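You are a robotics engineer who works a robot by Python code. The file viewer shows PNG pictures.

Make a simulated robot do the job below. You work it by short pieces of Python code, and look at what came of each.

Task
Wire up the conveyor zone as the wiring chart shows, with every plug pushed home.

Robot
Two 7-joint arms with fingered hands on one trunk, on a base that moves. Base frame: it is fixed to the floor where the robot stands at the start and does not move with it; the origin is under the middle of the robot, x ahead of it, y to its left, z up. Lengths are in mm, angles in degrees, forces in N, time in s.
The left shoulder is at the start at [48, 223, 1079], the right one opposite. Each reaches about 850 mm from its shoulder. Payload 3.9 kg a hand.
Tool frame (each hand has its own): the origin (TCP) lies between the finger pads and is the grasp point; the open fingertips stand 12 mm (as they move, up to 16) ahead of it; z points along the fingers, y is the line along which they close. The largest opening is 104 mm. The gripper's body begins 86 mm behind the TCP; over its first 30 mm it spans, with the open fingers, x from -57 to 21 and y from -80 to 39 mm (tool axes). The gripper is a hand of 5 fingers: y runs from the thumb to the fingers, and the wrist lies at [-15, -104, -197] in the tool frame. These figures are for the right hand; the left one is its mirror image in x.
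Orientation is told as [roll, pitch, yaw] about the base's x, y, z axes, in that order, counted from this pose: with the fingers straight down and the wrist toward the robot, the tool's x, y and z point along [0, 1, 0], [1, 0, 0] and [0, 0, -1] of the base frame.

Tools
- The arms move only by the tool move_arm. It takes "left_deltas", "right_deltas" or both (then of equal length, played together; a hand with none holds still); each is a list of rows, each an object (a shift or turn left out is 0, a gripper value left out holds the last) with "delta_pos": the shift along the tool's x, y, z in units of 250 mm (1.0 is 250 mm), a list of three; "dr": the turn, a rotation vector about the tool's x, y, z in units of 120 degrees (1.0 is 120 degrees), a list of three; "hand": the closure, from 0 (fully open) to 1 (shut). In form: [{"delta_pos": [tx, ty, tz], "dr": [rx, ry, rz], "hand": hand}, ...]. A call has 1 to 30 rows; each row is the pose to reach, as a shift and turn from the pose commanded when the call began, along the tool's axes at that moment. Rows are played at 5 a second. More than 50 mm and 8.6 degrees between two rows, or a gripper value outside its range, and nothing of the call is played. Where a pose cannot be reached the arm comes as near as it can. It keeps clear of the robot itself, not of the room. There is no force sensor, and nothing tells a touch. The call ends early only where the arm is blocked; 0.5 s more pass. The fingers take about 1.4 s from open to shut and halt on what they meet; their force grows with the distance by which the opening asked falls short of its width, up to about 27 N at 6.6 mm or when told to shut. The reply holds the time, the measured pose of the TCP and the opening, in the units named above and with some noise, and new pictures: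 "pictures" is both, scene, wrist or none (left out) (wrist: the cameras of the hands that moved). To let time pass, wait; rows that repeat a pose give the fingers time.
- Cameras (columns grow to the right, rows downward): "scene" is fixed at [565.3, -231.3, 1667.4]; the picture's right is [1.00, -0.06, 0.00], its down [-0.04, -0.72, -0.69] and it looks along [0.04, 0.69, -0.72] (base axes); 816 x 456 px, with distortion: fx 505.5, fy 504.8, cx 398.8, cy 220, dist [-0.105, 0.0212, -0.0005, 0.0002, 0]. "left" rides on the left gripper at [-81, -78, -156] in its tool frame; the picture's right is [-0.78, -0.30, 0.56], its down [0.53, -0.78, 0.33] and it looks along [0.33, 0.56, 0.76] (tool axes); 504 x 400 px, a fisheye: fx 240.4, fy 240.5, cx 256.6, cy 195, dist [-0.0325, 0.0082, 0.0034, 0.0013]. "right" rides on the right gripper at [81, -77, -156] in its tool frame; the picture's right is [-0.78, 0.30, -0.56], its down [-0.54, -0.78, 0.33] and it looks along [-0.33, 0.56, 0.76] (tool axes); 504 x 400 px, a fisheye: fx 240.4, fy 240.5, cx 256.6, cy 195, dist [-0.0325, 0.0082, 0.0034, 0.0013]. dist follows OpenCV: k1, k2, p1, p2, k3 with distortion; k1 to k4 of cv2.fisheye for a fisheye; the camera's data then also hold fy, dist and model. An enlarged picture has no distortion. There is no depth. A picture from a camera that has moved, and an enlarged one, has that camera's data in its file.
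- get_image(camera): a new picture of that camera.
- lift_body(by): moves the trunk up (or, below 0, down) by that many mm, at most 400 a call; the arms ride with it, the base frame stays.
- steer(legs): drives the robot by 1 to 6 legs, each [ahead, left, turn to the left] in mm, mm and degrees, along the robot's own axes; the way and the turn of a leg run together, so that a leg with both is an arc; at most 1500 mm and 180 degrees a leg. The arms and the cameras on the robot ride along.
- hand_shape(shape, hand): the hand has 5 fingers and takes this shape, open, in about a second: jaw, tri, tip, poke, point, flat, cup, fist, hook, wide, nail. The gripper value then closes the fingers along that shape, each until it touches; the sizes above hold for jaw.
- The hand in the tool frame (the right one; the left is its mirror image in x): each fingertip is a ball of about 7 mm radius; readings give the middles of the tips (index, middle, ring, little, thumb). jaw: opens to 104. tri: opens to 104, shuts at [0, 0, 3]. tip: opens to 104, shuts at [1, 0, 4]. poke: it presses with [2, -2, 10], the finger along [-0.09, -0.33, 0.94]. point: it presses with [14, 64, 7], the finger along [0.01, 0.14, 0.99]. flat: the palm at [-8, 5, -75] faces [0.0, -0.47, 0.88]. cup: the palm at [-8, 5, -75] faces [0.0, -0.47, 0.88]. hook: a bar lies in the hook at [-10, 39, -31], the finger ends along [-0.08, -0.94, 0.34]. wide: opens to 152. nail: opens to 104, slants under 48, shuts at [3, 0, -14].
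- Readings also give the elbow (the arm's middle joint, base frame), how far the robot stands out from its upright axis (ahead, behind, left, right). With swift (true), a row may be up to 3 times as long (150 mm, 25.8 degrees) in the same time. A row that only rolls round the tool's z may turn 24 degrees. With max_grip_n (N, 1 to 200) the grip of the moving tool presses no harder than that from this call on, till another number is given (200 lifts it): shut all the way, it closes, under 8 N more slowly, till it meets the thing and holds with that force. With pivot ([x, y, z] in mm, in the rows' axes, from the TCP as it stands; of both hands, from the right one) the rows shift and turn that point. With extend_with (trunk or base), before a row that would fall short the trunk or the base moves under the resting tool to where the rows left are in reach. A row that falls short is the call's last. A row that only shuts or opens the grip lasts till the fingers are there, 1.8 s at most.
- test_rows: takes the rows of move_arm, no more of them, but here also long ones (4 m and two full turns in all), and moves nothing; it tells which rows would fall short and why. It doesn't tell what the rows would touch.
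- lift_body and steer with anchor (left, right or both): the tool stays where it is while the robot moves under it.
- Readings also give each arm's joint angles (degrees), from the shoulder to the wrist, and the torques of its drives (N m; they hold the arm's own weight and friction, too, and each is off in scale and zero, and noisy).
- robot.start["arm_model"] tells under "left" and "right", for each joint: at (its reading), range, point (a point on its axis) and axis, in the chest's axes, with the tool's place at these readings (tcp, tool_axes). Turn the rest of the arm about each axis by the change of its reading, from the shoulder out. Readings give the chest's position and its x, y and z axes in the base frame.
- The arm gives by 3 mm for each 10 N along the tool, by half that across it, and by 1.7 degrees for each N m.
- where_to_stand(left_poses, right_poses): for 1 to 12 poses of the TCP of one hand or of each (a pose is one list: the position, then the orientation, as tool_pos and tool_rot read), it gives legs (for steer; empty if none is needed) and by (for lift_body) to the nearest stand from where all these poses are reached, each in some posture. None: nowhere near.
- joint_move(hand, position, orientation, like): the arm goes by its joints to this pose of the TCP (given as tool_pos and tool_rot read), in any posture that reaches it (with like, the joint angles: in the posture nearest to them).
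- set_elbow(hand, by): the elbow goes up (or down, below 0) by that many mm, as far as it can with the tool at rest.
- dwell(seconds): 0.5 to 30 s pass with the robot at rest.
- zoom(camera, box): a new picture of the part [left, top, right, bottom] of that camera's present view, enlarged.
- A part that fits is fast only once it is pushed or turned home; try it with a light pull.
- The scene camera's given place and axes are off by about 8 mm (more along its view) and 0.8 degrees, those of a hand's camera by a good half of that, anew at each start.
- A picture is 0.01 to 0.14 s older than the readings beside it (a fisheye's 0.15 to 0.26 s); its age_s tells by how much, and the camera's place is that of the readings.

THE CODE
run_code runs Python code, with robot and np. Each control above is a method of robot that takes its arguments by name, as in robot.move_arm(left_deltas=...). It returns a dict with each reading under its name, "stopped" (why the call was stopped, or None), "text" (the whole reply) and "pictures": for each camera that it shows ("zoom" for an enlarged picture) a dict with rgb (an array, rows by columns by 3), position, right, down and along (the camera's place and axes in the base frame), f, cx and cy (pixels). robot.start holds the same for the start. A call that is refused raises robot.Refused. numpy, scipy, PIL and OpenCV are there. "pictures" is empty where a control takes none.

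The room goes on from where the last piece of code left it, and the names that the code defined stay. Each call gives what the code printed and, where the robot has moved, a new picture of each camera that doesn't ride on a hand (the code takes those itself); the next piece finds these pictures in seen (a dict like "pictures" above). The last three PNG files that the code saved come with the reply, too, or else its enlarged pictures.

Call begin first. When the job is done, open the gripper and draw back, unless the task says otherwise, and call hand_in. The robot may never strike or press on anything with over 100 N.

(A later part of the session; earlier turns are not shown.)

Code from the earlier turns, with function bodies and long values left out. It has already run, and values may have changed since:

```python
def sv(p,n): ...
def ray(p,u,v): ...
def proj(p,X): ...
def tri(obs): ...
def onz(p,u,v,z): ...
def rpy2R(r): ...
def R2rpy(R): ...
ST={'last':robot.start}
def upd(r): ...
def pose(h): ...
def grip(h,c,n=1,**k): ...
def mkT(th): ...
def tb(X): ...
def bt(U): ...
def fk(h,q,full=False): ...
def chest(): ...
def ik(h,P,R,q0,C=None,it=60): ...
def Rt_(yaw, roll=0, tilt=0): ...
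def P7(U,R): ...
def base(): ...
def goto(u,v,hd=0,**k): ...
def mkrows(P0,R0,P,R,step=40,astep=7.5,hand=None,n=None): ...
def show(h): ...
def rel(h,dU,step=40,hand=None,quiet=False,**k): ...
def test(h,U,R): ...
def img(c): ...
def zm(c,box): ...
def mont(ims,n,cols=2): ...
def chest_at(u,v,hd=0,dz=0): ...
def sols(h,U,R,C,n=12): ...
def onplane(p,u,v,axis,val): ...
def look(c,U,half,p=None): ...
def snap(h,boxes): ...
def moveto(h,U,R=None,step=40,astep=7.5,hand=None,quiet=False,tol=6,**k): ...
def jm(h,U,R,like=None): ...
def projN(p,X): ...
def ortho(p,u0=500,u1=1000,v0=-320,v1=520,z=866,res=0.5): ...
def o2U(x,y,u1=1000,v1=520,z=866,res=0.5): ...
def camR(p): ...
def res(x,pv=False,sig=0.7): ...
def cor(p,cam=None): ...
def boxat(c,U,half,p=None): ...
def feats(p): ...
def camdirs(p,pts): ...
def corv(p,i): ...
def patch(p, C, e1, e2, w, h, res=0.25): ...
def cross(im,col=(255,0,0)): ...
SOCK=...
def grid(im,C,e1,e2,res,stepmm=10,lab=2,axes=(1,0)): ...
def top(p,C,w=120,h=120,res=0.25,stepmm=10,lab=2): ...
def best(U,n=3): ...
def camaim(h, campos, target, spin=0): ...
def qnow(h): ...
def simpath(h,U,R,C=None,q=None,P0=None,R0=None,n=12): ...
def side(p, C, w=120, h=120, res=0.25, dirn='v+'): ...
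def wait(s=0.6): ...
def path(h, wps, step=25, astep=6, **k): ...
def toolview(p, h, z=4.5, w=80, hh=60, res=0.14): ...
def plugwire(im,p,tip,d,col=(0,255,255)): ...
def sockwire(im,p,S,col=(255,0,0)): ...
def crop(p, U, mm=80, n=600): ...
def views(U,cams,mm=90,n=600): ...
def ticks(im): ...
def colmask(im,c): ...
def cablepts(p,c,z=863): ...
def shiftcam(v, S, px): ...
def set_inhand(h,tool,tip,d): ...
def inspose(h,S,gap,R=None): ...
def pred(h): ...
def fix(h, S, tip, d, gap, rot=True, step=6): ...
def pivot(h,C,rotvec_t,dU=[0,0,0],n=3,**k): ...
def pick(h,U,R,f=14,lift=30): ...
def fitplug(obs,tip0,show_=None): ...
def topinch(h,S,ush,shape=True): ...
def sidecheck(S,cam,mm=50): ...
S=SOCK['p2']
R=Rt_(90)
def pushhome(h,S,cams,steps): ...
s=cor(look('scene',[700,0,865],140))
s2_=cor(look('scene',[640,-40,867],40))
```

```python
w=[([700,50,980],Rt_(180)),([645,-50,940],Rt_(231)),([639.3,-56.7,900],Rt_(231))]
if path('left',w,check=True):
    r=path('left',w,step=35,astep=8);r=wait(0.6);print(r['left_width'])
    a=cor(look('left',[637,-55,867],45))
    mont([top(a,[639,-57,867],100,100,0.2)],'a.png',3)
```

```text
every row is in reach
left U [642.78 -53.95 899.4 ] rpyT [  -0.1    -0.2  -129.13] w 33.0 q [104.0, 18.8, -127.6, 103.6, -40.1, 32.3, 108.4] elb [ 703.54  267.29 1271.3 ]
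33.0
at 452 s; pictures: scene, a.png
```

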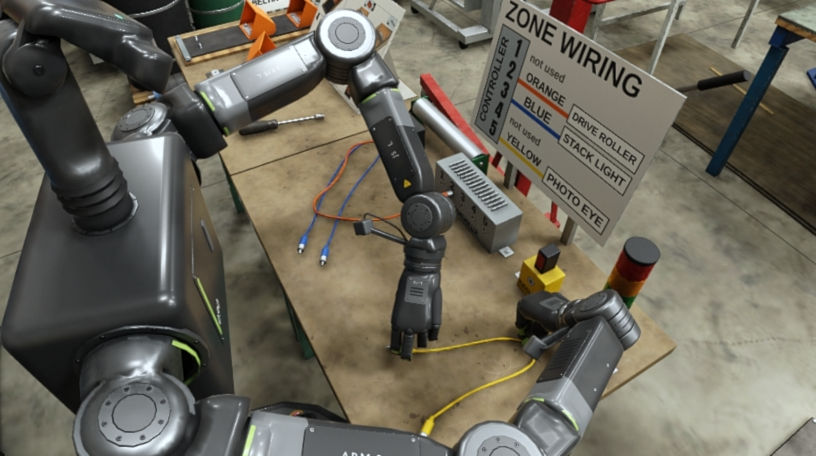

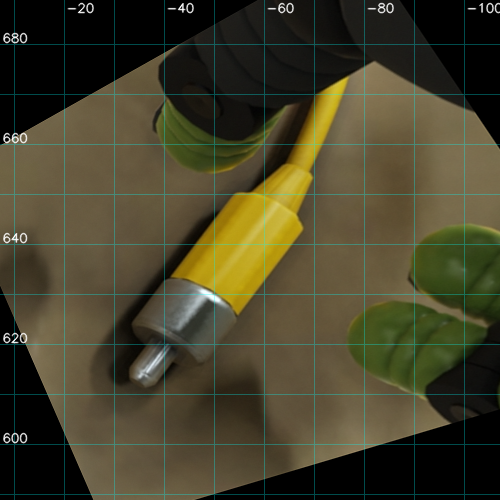

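```python
def pick(h,tip,tail,f=14,lift=30,s=33,yaw=None):
    tip=np.array(tip,float);d=tip-np.array(tail,float);d/=np.linalg.norm(d);U=tip-s*d
    phi=np.degrees(np.arctan2(d[1],d[0]));R=Rt_(phi+(90 if h=='left' else -90) if yaw is None else yaw)
    P0,R0=pose(h)
    pts=[([*U,tb(P0)[2]-6],R),([*U,881],R),([*U,877],R),([*U,873],R),([*U,869],R)]
    rows=mkrows(P0,R0,bt(pts[0][0]),R,step=10,astep=6)+[mkrows(P0,R0,bt(q),R,n=1)[0] for q,_ in pts[1:]]
    r=upd(robot.move_arm(**{h+'_deltas':rows}));show(h)
    r=grip(h,1.0,1,max_grip_n=f);r=wait(0.5);print('closed',r[h+'_width'],r[h+'_fingertips'])
    r=rel(h,[0,0,lift],step=8);print('lifted',r[h+'_width'],r[h+'_fingertips'],r['clock'])
pick('left',[612,-34.5],[655,-67.5])
S=SOCK['p5']
w=[([680,-10,935],Rt_(200)),([760,60,935],Rt_(140)),([810,82,920],Rt_(100)),([845,82,914],Rt_(90))]
if path('left',w,check=True):
    r=path('left',w,step=25,astep=7);r=wait(0.8)
    V=views([865,81,910],['scene','right','left'],mm=100)
    mont([ticks(v['rgb']) for v in V],'a.png',3)
```

```text
left U [637.22 -56.23 870.1 ] rpyT [   0.2     0.2  -127.63] w 33.1 q [101.7, 17.0, -130.1, 103.2, -41.6, 27.6, 109.4] elb [ 708.87  254.71 1256.4 ]
closed 7.0 [[-8.6, 10.2, 4.1], [9.3, 9.7, 3.7], [25.0, -7.0, -55.0], [35.5, -7.8, -61.5], [-0.1, -16.2, 4.2]]
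left U [636.75 -55.58 900.2 ] rpyT [   0.2     0.4  -127.53] w 7.9 q [105.8, 17.9, -129.3, 105.8, -40.4, 28.9, 111.0] elb [ 702.02  263.26 1278.9 ]
lifted 7.9 [[-8.0, 8.8, 3.6], [8.2, 8.0, 3.6], [25.2, -7.4, -62.8], [35.9, -6.3, -67.8], [0.2, -14.7, 3.1]] 455.8
every row is in reach
left U [844.49  82.81 914.7 ] rpyT [ 0.4   0.   89.97] w 7.4 q [100.9, 10.7, -125.3, 74.0, -82.8, 96.1, -20.3] elb [ 703.71  218.66 1251.  ]
at 462 s; pictures: scene, a.png
```

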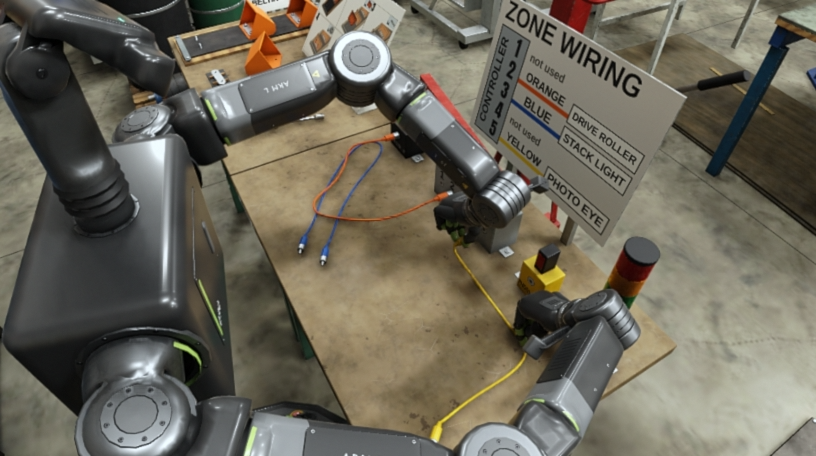

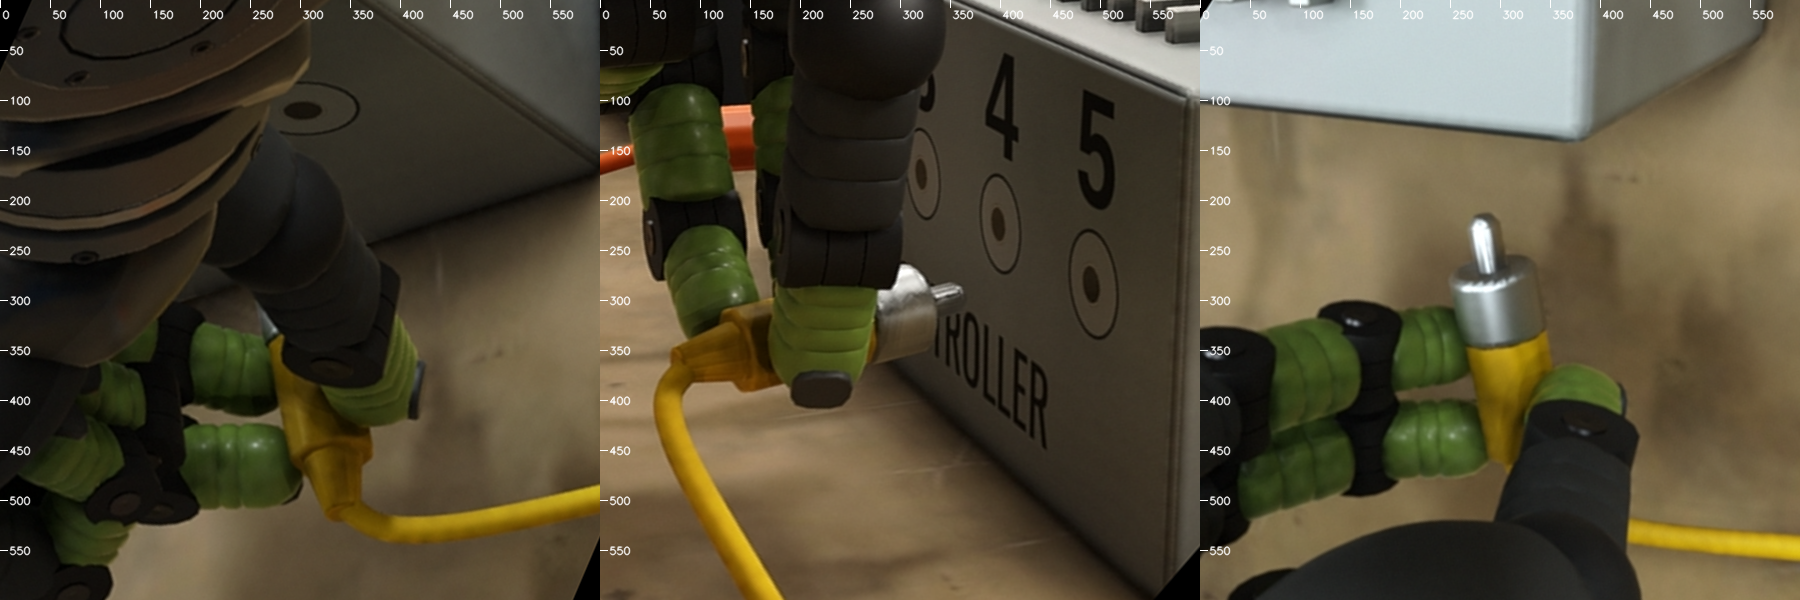

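```python
print([projN(v,bt(S)) for v in V[:2]])
Vs=[shiftcam(V[0],S,(303,110)),shiftcam(V[1],S,(493,284)),V[2]]
tip,d=fitplug([(Vs[2],2.25,(284,229)),(Vs[2],9.5,(292,272)),(Vs[2],21.5,(304,334)),(Vs[1],53.7,(80,364)),(Vs[1],2.25,(352,294)),(Vs[0],53.7,(343,515)),(Vs[0],43.5,(331,455))],[875,80,910])
mont([plugwire(v['rgb'],v,tip,d) for v in Vs],'b.png',3)
r=fix('left',S,tip,d,6);r=wait(0.8);show('left')
V=views([878,81,910],['scene','right','left'],mm=80)
mont([ticks(v['rgb']) for v in V],'a.png',3)
```

```text
[array([303.47, 109.38]), array([495.25, 280.18])]
tip [878.75  84.79 909.33] yaw 10.6 pitch 3.3 res [-1.  0. -0. -1.  1.  2.  0.  0.  2.  0. -1. -3. -0.  3.]
left U [859.41  83.64 915.2 ] rpyT [ 3.4   0.5  79.47] w 7.4 q [101.1, 10.8, -125.7, 72.4, -86.1, 94.3, -32.6] elb [ 706.4   217.31 1253.5 ]
at 464 s; pictures: scene, b.png, a.png
```

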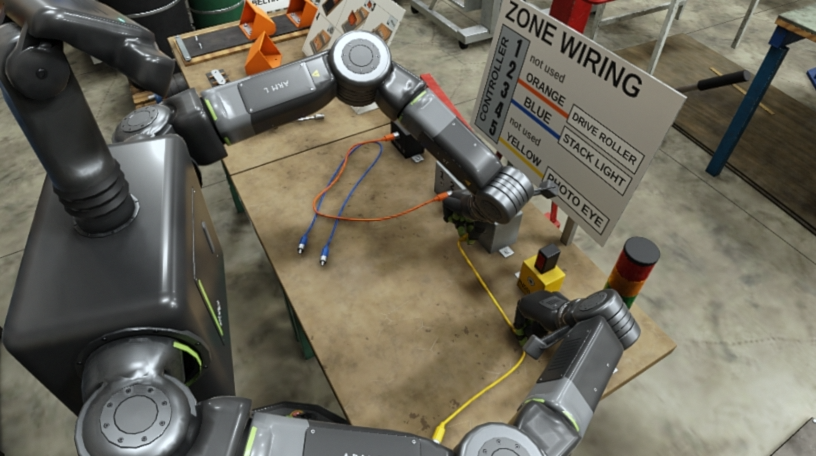

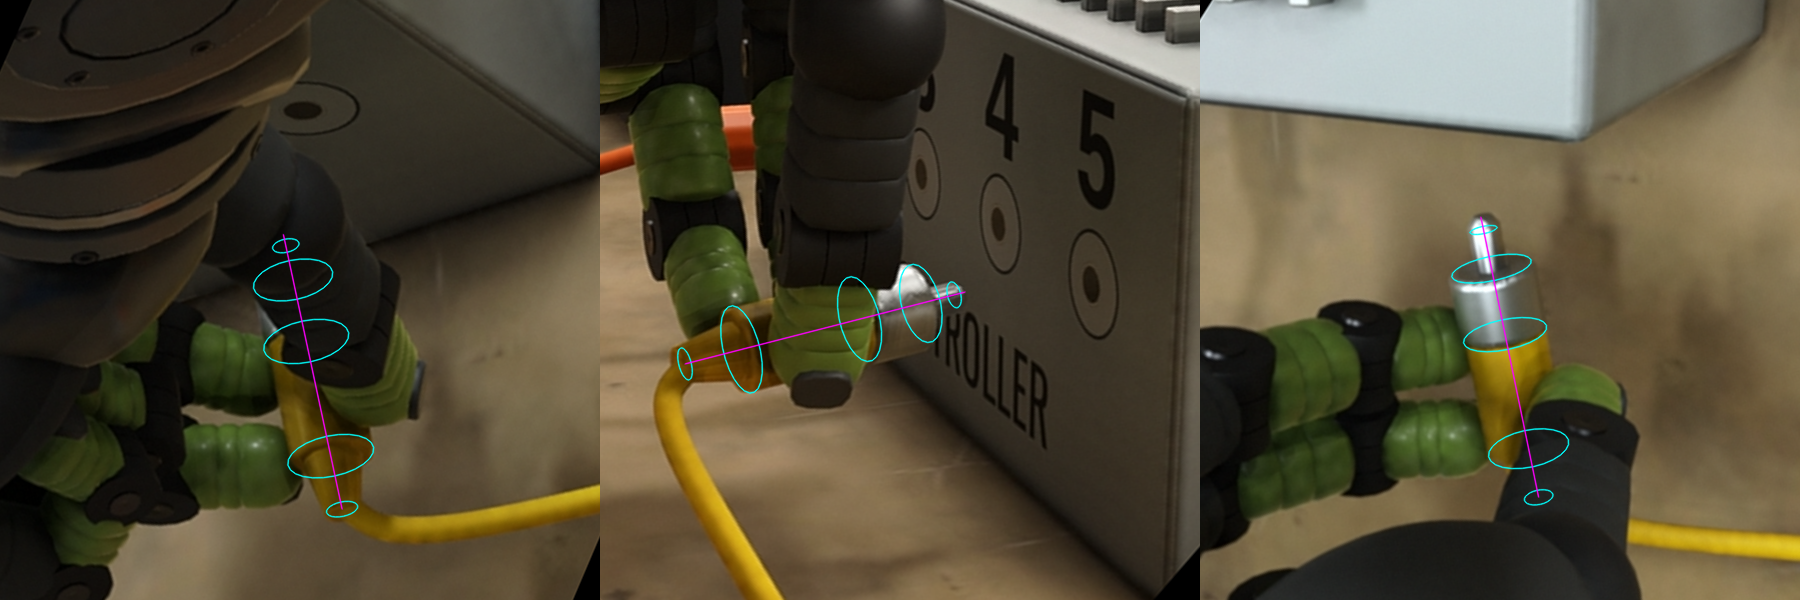

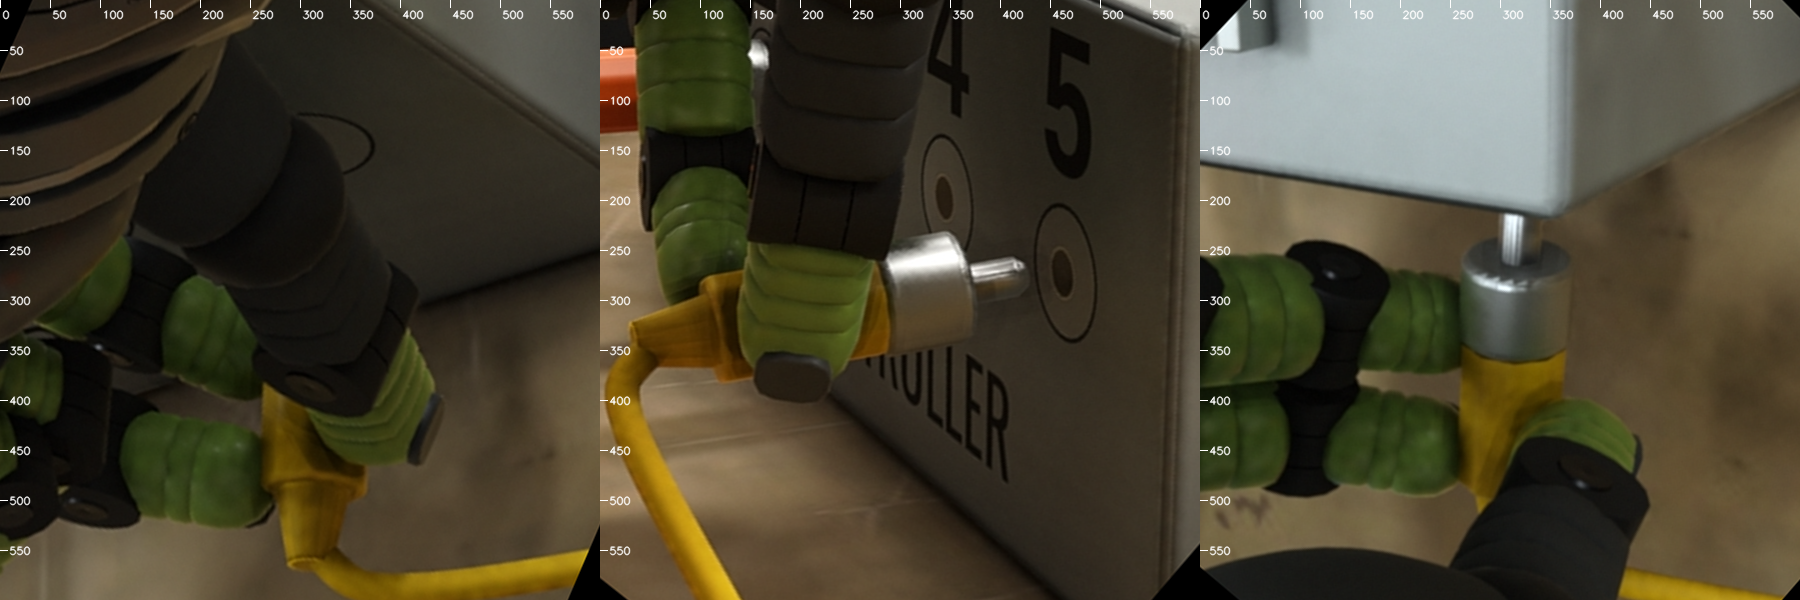

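```python
print([projN(v,bt(S)) for v in V[:2]])
Vs=[shiftcam(V[0],S,(305,145)),shiftcam(V[1],S,(466,272)),V[2]]
tip,d=fitplug([(Vs[2],9.5,(316,259)),(Vs[2],21.5,(313,343)),(Vs[1],53.7,(40,343)),(Vs[1],2.25,(412,276)),(Vs[0],53.7,(313,559)),(Vs[0],43.5,(313,483))],[895,80,910])
r=fix('left',S,tip,d,1.5,rot=False);r=wait(0.8);show('left')
V=views([882,81,910],['scene','right','left'],mm=80)
mont([ticks(v['rgb']) for v in V],'a.png',3)
```

```text
[array([304.49, 148.04]), array([455.79, 283.87])]
tip [893.78  77.73 911.16] yaw -2.9 pitch 3.7 res [-0. -0.  1. -2. -0. -1. -0. -1.  0. -1.  1.  3.]
left U [867.33  86.49 912.9 ] rpyT [ 3.5   0.5  79.67] w 6.9 q [99.3, 11.4, -124.2, 70.8, -88.2, 94.9, -33.5] elb [ 707.24  221.55 1245.8 ]
at 467 s; pictures: scene, a.png
```

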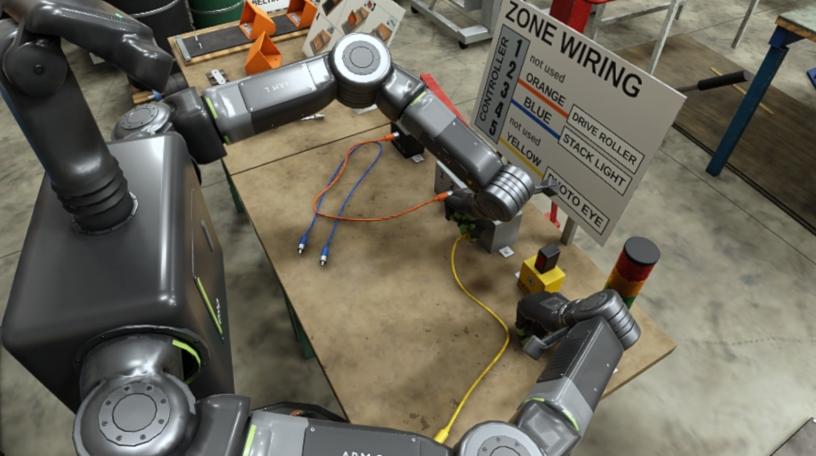

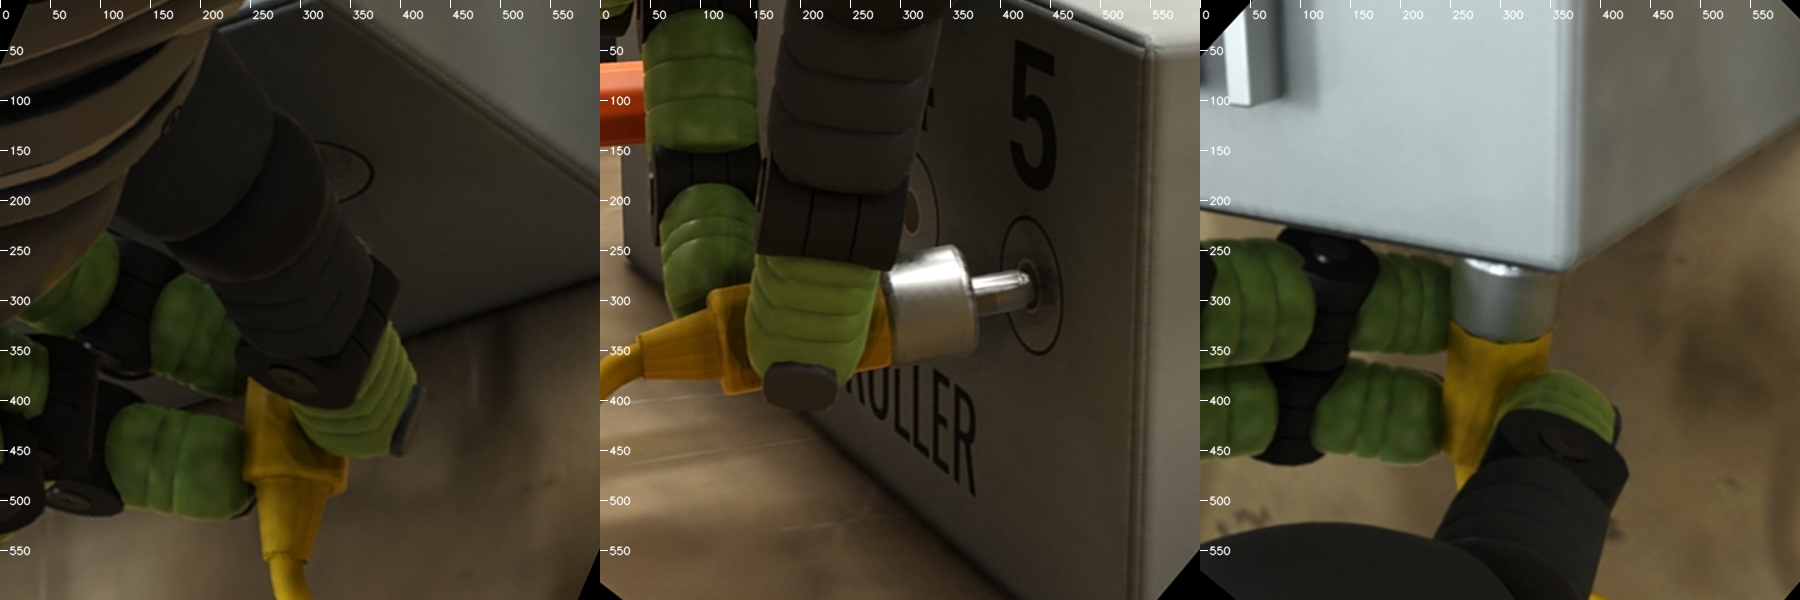

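```python
Vs=[shiftcam(V[0],S,(305,173)),shiftcam(V[1],S,(432,285)),V[2]]
tip,d=fitplug([(Vs[2],21.5,(300,325)),(Vs[1],53.7,(47,356)),(Vs[1],2.25,(417,289)),(Vs[0],53.7,(286,556)),(Vs[0],43.5,(294,480))],[899,80,910])
r=pivot('left',tip,[0,2.5,3.0],n=2);print(r['left_joint torques'])
r=rel('left',[9,-0.8,0],step=1.5,quiet=True);r=wait(0.8);show('left');print(r['left_joint torques'],r['left_fingertips'])
V=views([882,81,910],['scene','right','left'],mm=80)
mont([ticks(v['rgb']) for v in V],'a.png',3)
```

```text
tip [899.89  77.82 910.64] yaw -9.0 pitch 5.7 res [ 4. -7. -5. -3.  1. -3.  2.  1. -0.  2.]
[19.37, 0.42, 3.96, -2.01, -0.28, 0.68, 0.0]
left U [873.54  85.39 914.7 ] rpyT [ 6.3   0.4  82.57] w 7.0 q [97.6, 9.4, -123.5, 63.6, -85.6, 97.5, -37.2] elb [ 705.37  210.3  1238.1 ]
[21.28, -0.38, 4.43, -4.24, -1.53, -0.81, 0.22] [[-8.9, 8.3, 3.8], [8.5, 6.7, 3.0], [25.3, -4.1, -65.2], [37.4, -6.2, -71.1], [-0.4, -15.3, 3.2]]
at 470 s; pictures: scene, a.png
```

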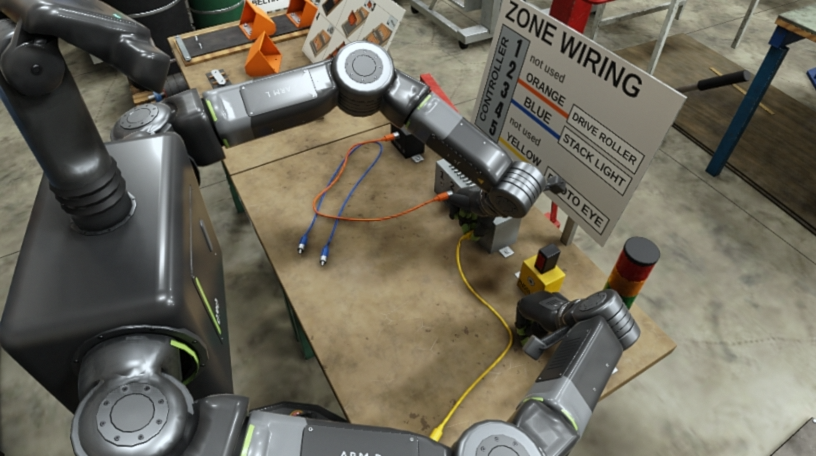

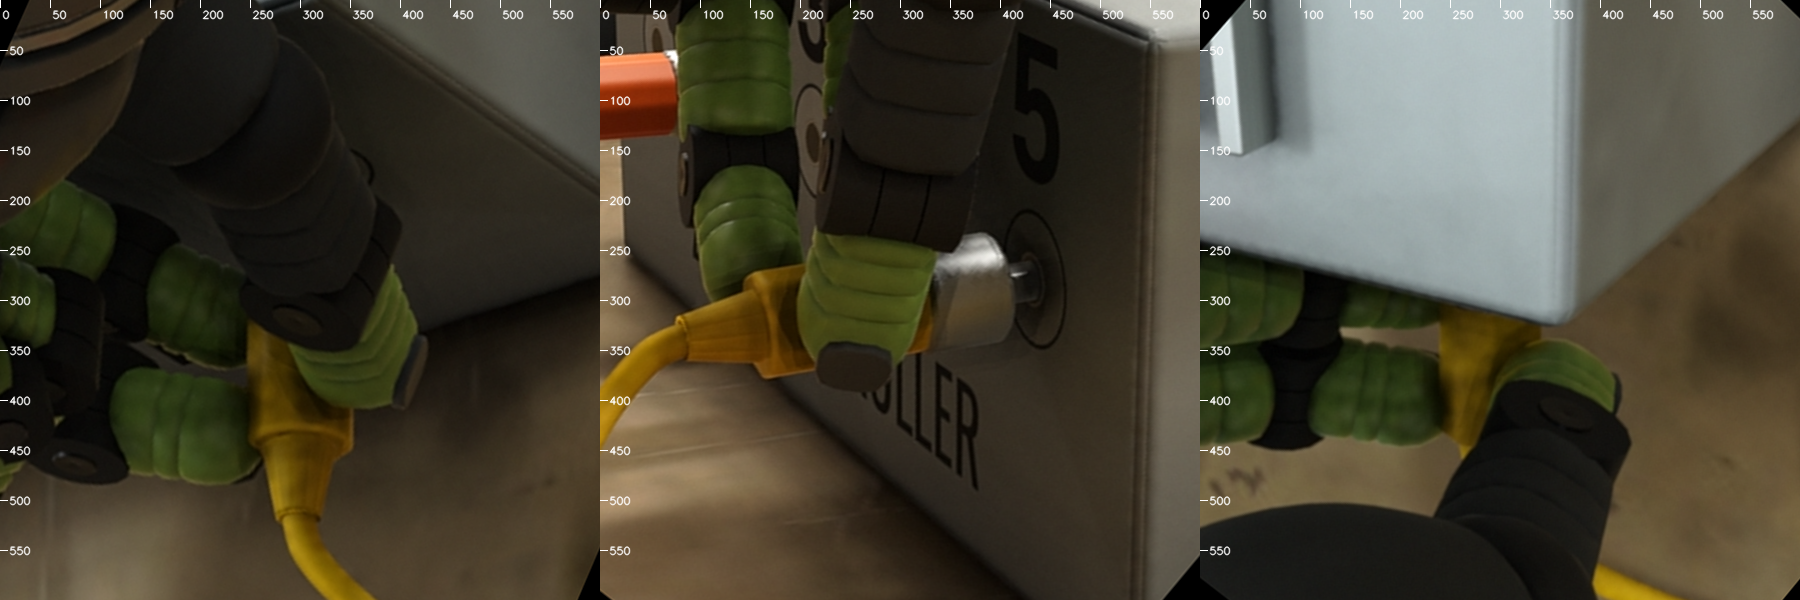

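```python
r=rel('left',[3.5,-0.7,0],step=1.2,quiet=True);r=wait(0.5);print(r['left_joint torques'])
r=rel('left',[-4,0,0],step=4,quiet=True);r=grip('left',0.74,2)
topinch('left',S,864.5)
V=views([875,81,910],['right','left'],mm=80)
mont([ticks(v['rgb']) for v in V],'a.png',2)
```

```text
[23.13, 0.01, 4.01, -5.43, -2.39, -1.81, 0.3]
left U [851.61  83.93 964.9 ] rpyT [ 0.    0.5  89.77] w 26.3 q [104.4, 13.0, -121.2, 75.2, -82.9, 101.0, -22.4] elb [ 701.74  231.35 1272.5 ]
left U [855.6   82.31 911.5 ] rpyT [ 0.    0.   90.17] w 22.8 q [98.2, 10.5, -123.0, 70.2, -85.6, 97.5, -22.1] elb [ 705.66  218.1  1237.  ]
[18.96, 0.12, 4.08, -2.05, -0.17, 0.69, -0.02] [[0.4, 18.7, 4.4], [9.0, -3.9, -46.8], [25.2, -7.0, -55.5], [35.5, -8.1, -61.9], [0.0, -19.8, 3.3]]
at 481 s; pictures: scene, a.png
```

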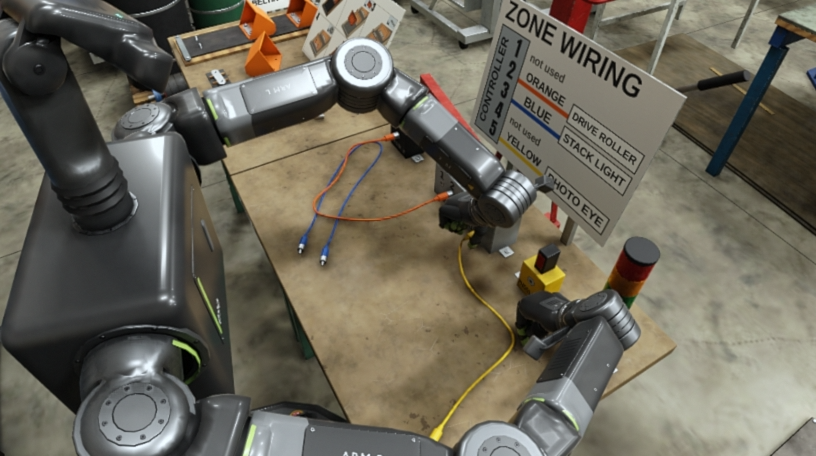

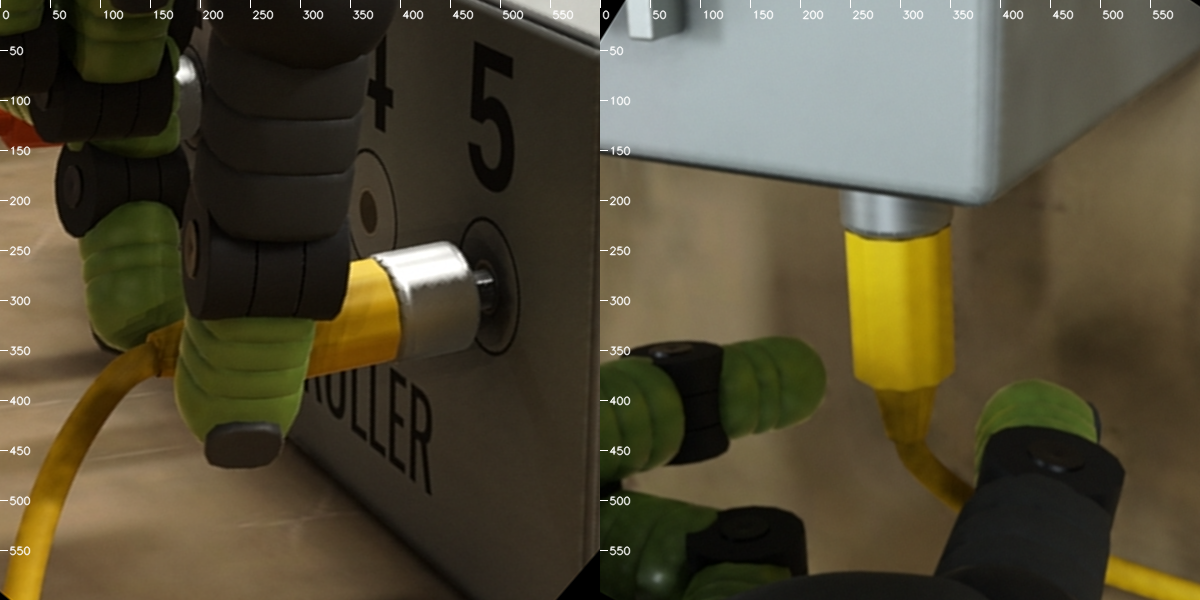

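```python
out=pushhome('left',S,['right'],[[12,-2,0.8],[10,-1.8,0]])
```

```text
pinch [855.42  82.4  911.6 ] [-1.4, 8.8, 4.3] [0.9, -9.5, 2.9] [18.93 -0.05  3.66 -2.   -0.42  0.56  0.01]
[861.25  80.7  911.8 ] [ 4.22  1.04  0.17 -4.21 -2.48 -1.85  0.34] [-0.9, 10.4, 3.7] [2.0, -6.0, 2.1]
[863.93  77.93 912.7 ] [ 8.35  1.85 -0.07 -8.93 -5.28 -4.25  0.77] [-0.4, 12.2, 4.8] [3.6, -5.3, 0.4]
at 491 s; pictures: scene, a.png, b.png
```

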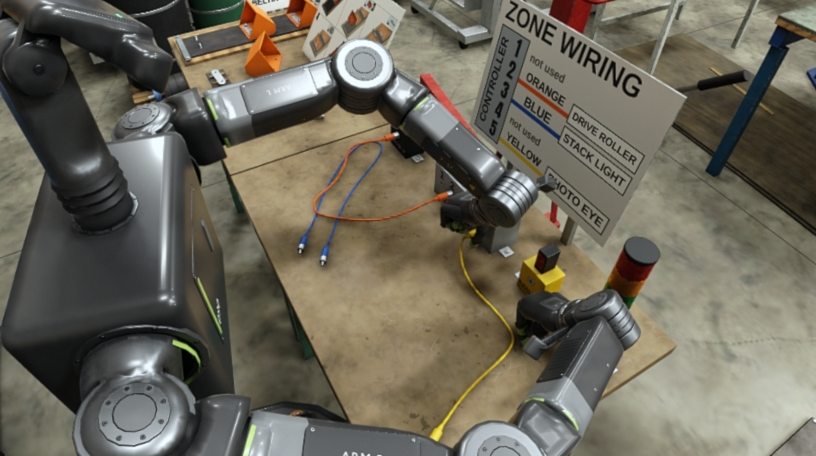

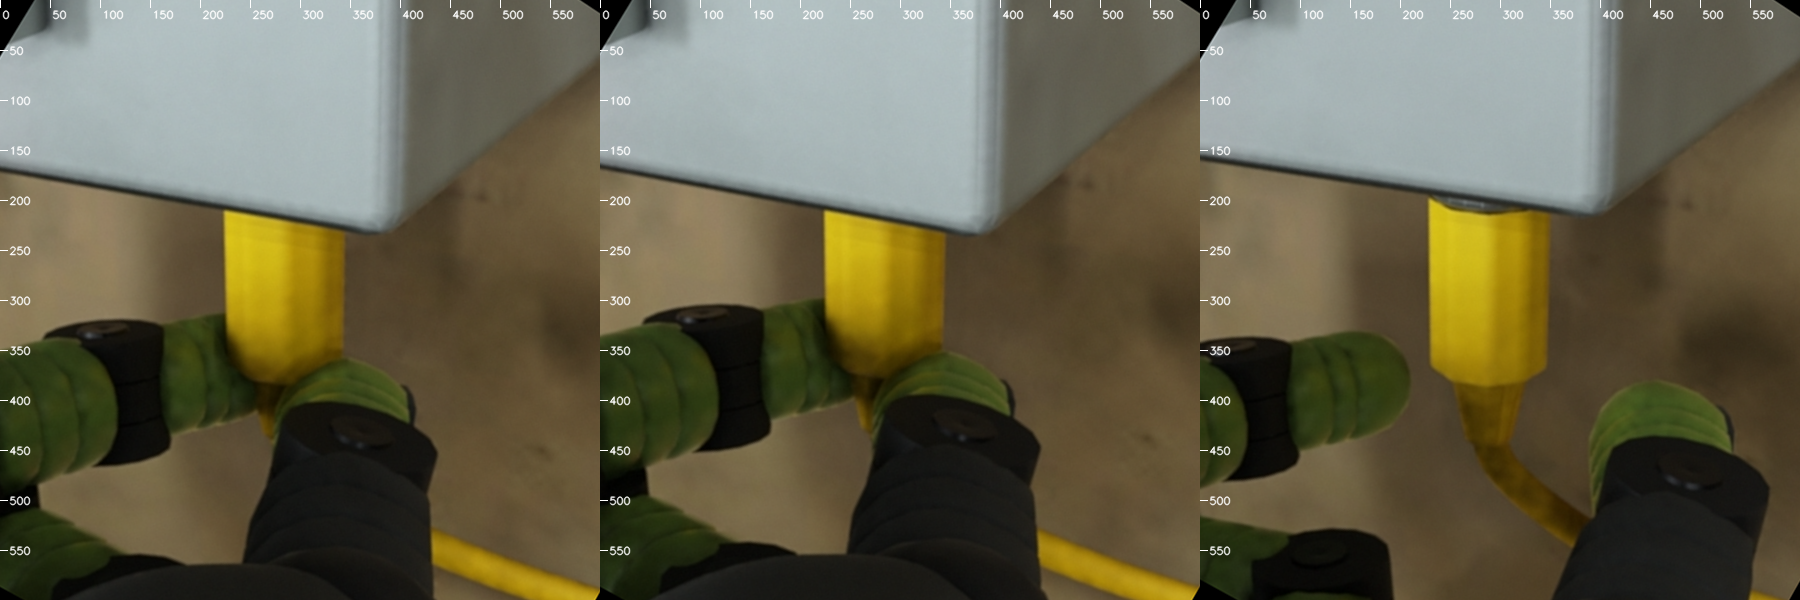

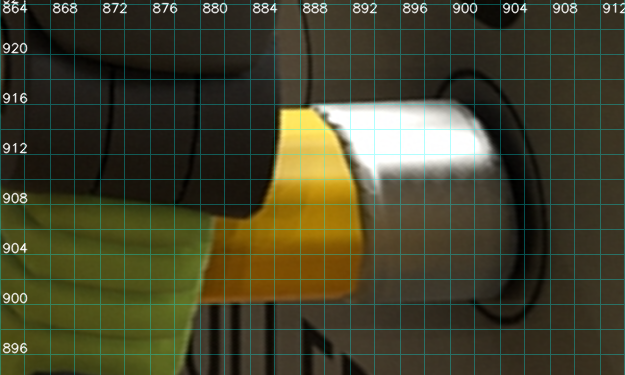

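```python
r=path('left',[(tb(pose('left')[0])+[-4,0,50],Rt_(90)),([740,130,1010],Rt_(110))],step=30)
r=path('right',[([835,-150,930],Rt_(85)),([740,-240,1000],Rt_(100))],step=30)
r=goto(320,70,5);show('left');show('right')
r=grip('right',0.66,1)
s=cor(look('scene',[700,0,865],140));a=cor(look('right',[600,-230,867],70))
mont([top(s,[700,0,864],660,440,0.85,20,2),top(a,[600,-230,867],200,200,0.4,10,2)],'a.png',2)
```

```text
left U [ 740.14  130.43 1008.8 ] rpyT [  0.     0.   110.17] w 26.2 q [114.4, 23.9, -121.1, 100.2, -65.8, 103.3, 8.3] elb [ 685.09  298.69 1321.6 ]
right U [ 739.11 -238.25 1000.  ] rpyT [-0.1   0.2  99.87] w 0.0 q [86.1, 43.4, -84.3, 81.5, 121.7, -81.9, -76.3] elb [ 488.93 -449.9  1194.3 ]
base [319.14  66.38   4.67]
left U [ 689.97  284.44 1009.1 ] rpyT [  0.     0.   126.87] w 26.2 q [114.1, 23.8, -121.2, 100.1, -66.0, 103.1, 8.2] elb [ 589.32  431.87 1323.9 ]
right U [ 796.33  -67.64 1001.5 ] rpyT [  0.1    0.   116.67] w 0.0 q [86.1, 43.3, -84.3, 81.3, 121.9, -82.1, -76.3] elb [ 617.39 -339.52 1191.2 ]
at 504 s; pictures: scene, a.png
```

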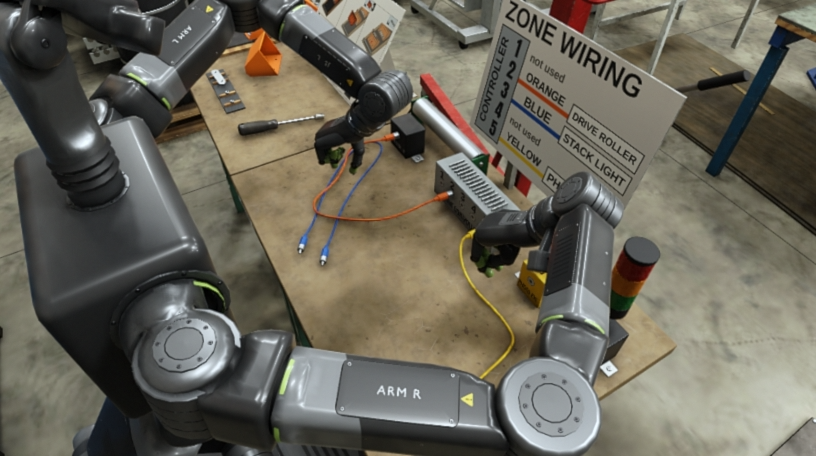

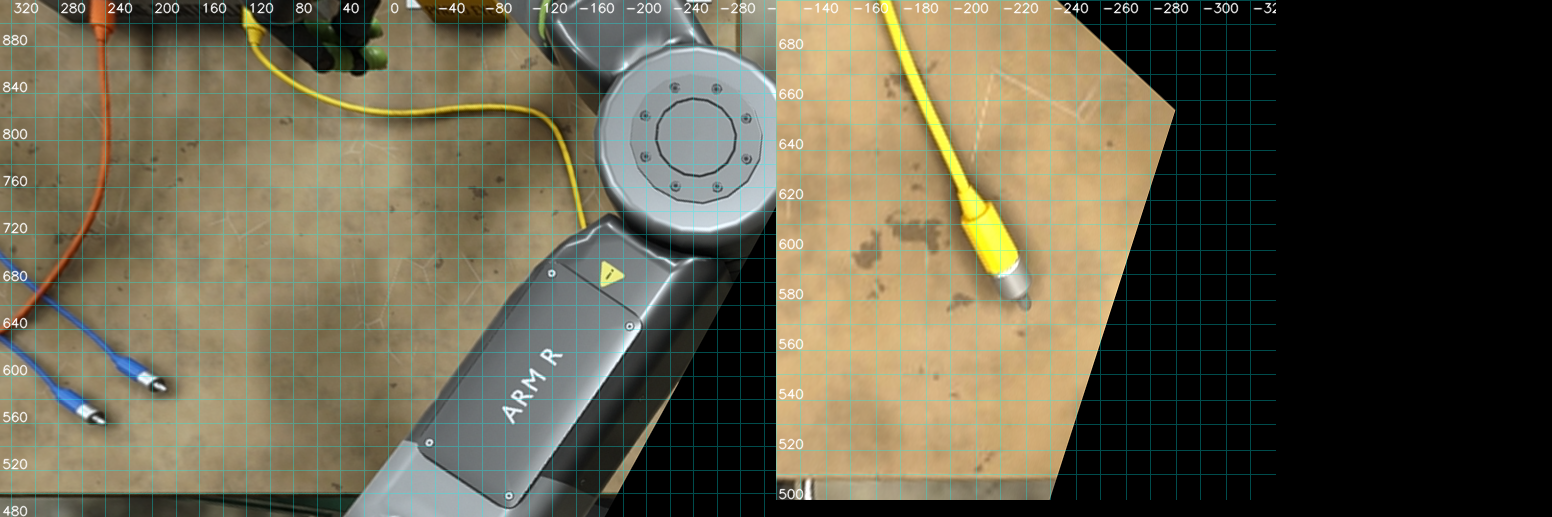

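```python
w=[([640,-200,970],Rt_(117)),([605.4,-216,900],Rt_(117))]
w2=[([650,-190,940],Rt_(70)),([740,-150,950],Rt_(0)),([800,-85,935],Rt_(-60)),([845,-72,914],Rt_(-90))]
print(path('right',w+w2,check=True))
for sp in (30,60,90):
    U,R=camaim('left',[660,230,985],[895,-70,910],sp);print(sp,U,'wrist',U+tb(R@np.array([15,-104,-197])),*simpath('left',U,R))
r=path('right',w,step=35);r=wait(0.7);print(r['right_width'])
a=cor(look('right',[600,-219,867],45))
mont([top(a,[600,-217,867],100,100,0.2)],'a.png',3)
```

```text
right hand would fall short: row 28, 29, 30 (row 28: joint 6, 7 at its end (1 is at the shoulder); short by 5.0 mm and 64.0 degrees; another posture of the arm reaches the last pose; with extend_with the robot looks for a place from which the rows are in reach)
False
30 [839.04 160.92 985.21] wrist [ 689.68  317.21 1041.03] [ 51.79  48.2  -70.91 105.89 -11.61  -2.    43.37] 3.762467426238752e-13 [ 481.33  535.68 1071.63]
60 [ 821.4   136.1  1029.25] wrist [ 667.6   291.94 1072.93] [ 62.61  49.48 -81.78 113.77 -34.39  -7.97  42.21] 6.381853355231888e-13 [ 498.55  541.54 1107.65]
90 [ 786.73  102.98 1053.07] wrist [ 633.72  262.54 1084.38] [  91.92   44.33 -117.54  121.47  -55.9   -26.95   46.4 ] 9.021449256343192e-09 [ 545.08  525.08 1208.13]
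right U [ 605.14 -215.52  899.8 ] rpyT [ -0.1   -0.3  116.97] w 9.3 q [68.2, 82.8, -87.9, 116.2, 117.1, -69.0, -90.6] elb [ 431.59 -468.96 1192.2 ]
9.3
at 511 s; pictures: scene, a.png
```

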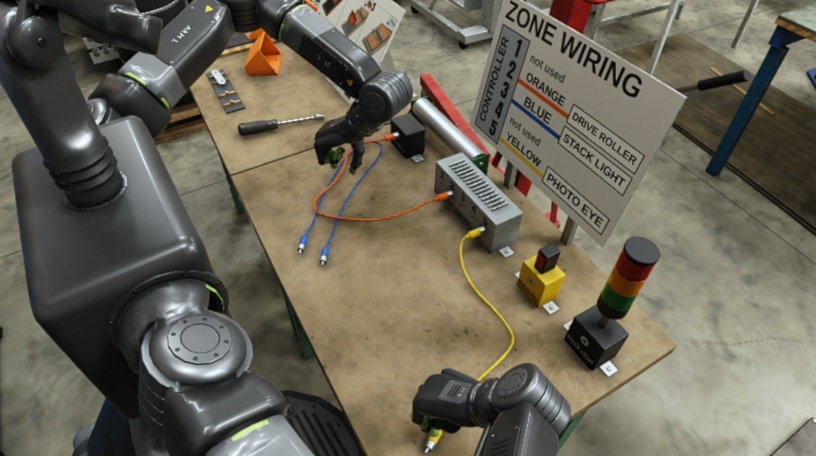

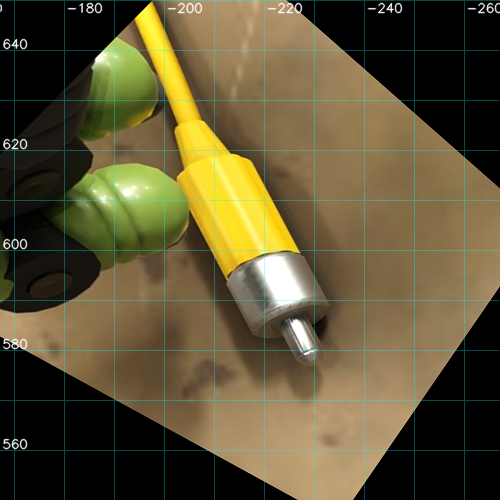

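```python
print(ST['last']['right_fingertips'],ST['last']['right_shape'])
sv(zm('right',[200,120,360,330]),'a.png')
q=qnow('right');P0,R0=pose('right')
for U,R in w2:
    q,e,el=simpath('right',U,R,None,q,P0,R0);P0,R0=bt(U),R;print(U,q,round(e,1),el)
for roll in (0,15):
  for o in sols('right',[868,-70,914],Rt_(-90,roll),chest(),12): print(roll,*o)
```

```text
[[7.2, 0.4, -2.7], [-10.4, -7.2, -8.9], [-25.0, -7.1, -55.2], [-36.0, -8.1, -62.2], [1.1, 18.6, -11.7]] tri
[650, -190, 940] [ 59.55  89.31 -74.06 126.79 102.32 -46.31 -37.79] 0.0 [ 399.48 -480.33 1203.34]
[740, -150, 950] [ 58.43  66.36 -67.61 132.28  40.91 -79.05  70.2 ] 0.0 [ 502.86 -437.11 1137.55]
[800, -85, 935] [  81.59   32.18  -92.63  103.6    54.12 -111.19  132.86] 0.0 [ 646.37 -290.14 1163.54]
[845, -72, 914] [  91.18   17.31 -109.62   74.86   78.03 -104.14  151.94] 0.0 [ 674.49 -209.67 1206.02]
0 [  91.26   14.34 -110.87   67.36   78.42 -102.39  147.34] [ 676.83 -193.01 1206.15]
0 [  94.15   13.14 -116.41   67.42  -96.79   99.14  -32.09] [ 677.38 -186.98 1220.73]
15 [  90.69   24.1  -104.83   74.33  -98.86   93.78  -34.44] [ 665.97 -247.11 1204.89]
15 [  80.15   25.06  -86.87   74.27   67.72 -103.79  142.71] [ 659.46 -252.04 1155.26]
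at 513 s; pictures: a.png
```

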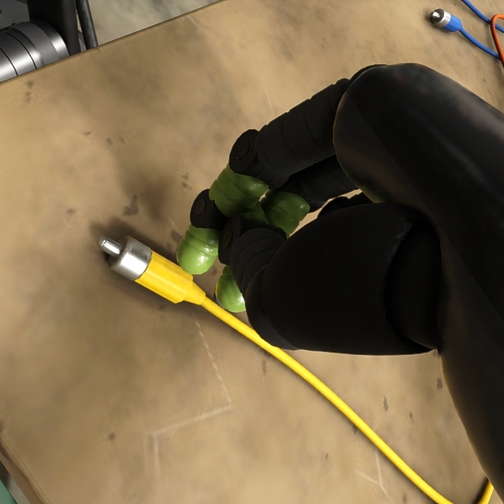

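```python
r=rel('right',[0,0,50],step=25,quiet=True)
r=grip('right',0.0,3);r=wait(0.5);print(r['right_width'],r['right_fingertips'])
if r['right_width']<80:
    r=upd(robot.hand_shape(shape='flat',hand='right'));print(r['right_width'],r['right_fingertips'])
    r=upd(robot.hand_shape(shape='tri',hand='right'));print(r['right_width'],r['right_fingertips'])
sv(img('right'),'a.png')
```

```text
97.6 [[8.2, 53.9, 3.6], [-7.9, 59.5, 3.4], [-25.0, -7.1, -55.2], [-36.0, -8.1, -62.2], [-0.4, -59.1, 2.2]]
at 523 s; pictures: scene, a.png
```

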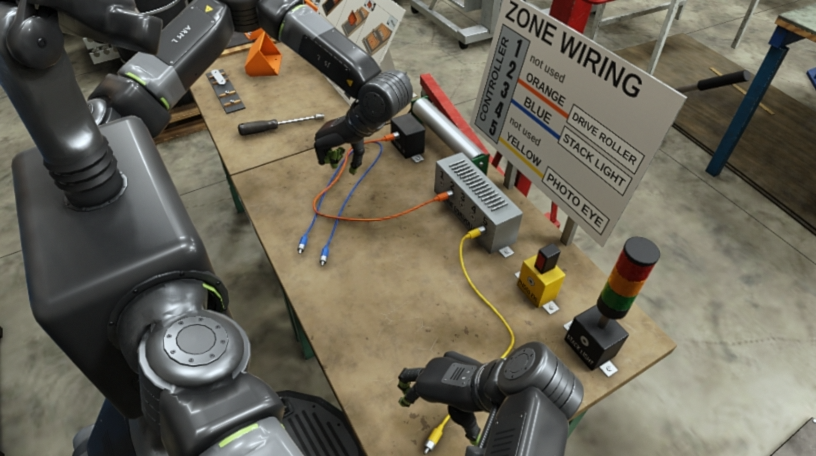

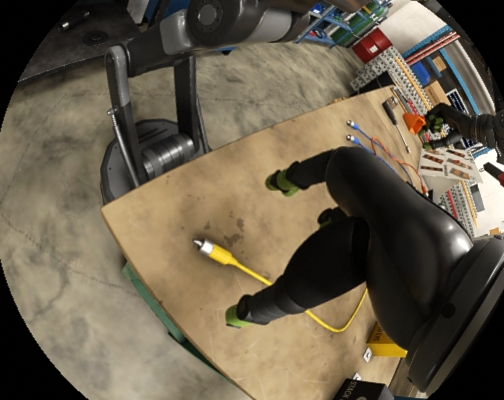

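```python
r=grip('right',0.68,2);r=wait(0.5);print(r['right_width'],r['right_fingertips'])
r=moveto('right',[605.4,-216,900],Rt_(117),step=20)
cands={'a':[([650,-190,940],Rt_(70)),([740,-150,950],Rt_(0)),([800,-85,935],Rt_(-60)),([845,-72,914],Rt_(-90))],
'b':[([650,-160,960],Rt_(70,10)),([720,-90,980],Rt_(0,15)),([790,-70,950],Rt_(-60,15)),([845,-72,914],Rt_(-90,0))],
'c':[([650,-160,960],Rt_(70,0)),([720,-60,960],Rt_(20,0)),([790,-50,940],Rt_(-40,10)),([845,-72,914],Rt_(-90,15))]}
for k,w2 in cands.items(): print(k,path('right',w2,check=True))
```

```text
33.5 [[7.6, 22.9, 3.5], [-9.7, 23.5, 4.7], [-24.9, -6.6, -55.5], [-36.4, -7.7, -62.0], [-0.2, -25.4, 3.4]]
right U [ 605.25 -213.59  900.2 ] rpyT [ -0.1   -0.3  117.07] w 33.5 q [66.5, 82.8, -86.1, 116.5, 116.9, -69.0, -90.2] elb [ 430.6  -471.37 1189.6 ]
right hand would fall short: row 27, 28, 29, 30 (row 27: joint 6, 7 at its end (1 is at the shoulder); short by 4.0 mm and 68.0 degrees; another posture of the arm reaches the last pose; with extend_with the robot looks for a place from which the rows are in reach)
a False
right hand would fall short: row 26, 27, 28, 29, 30 (row 26: joint 6, 7 at its end (1 is at the shoulder); short by 3.0 mm and 68.0 degrees; another posture of the arm reaches the last pose; with extend_with the robot looks for a place from which the rows are in reach)
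b False
right hand would fall short: row 27, 28, 29, 30 (row 27: joint 6, 7 at its end (1 is at the shoulder); short by 3.0 mm and 69.0 degrees; another posture of the arm reaches the last pose; with extend_with the robot looks for a place from which the rows are in reach)
c False
at 529 s; pictures: scene
```

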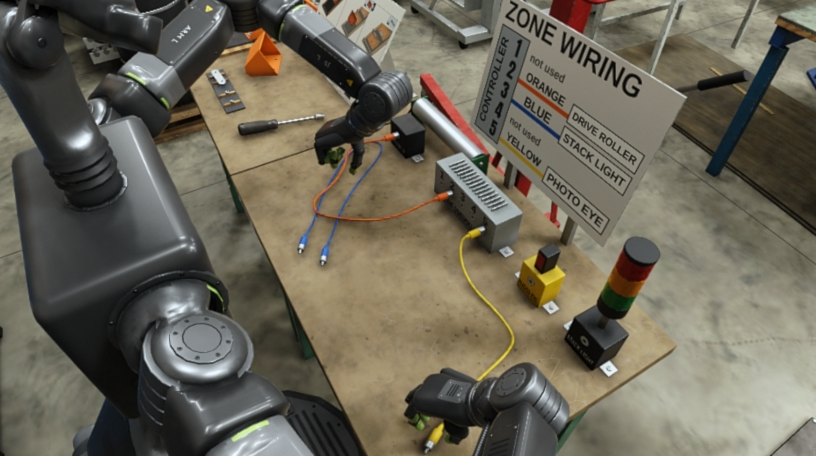

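```python
r=wait(0.6);show('right')
a=cor(look('right',[600,-219,867],45))
mont([top(a,[600,-217,867],100,100,0.2)],'a.png',3)
```

```text
right U [ 605.55 -213.18  900.  ] rpyT [ -0.1   -0.2  116.97] w 33.5 q [66.4, 82.7, -86.1, 116.5, 116.8, -68.9, -90.2] elb [ 434.68 -471.59 1188.4 ]
at 529 s; pictures: scene, a.png
```

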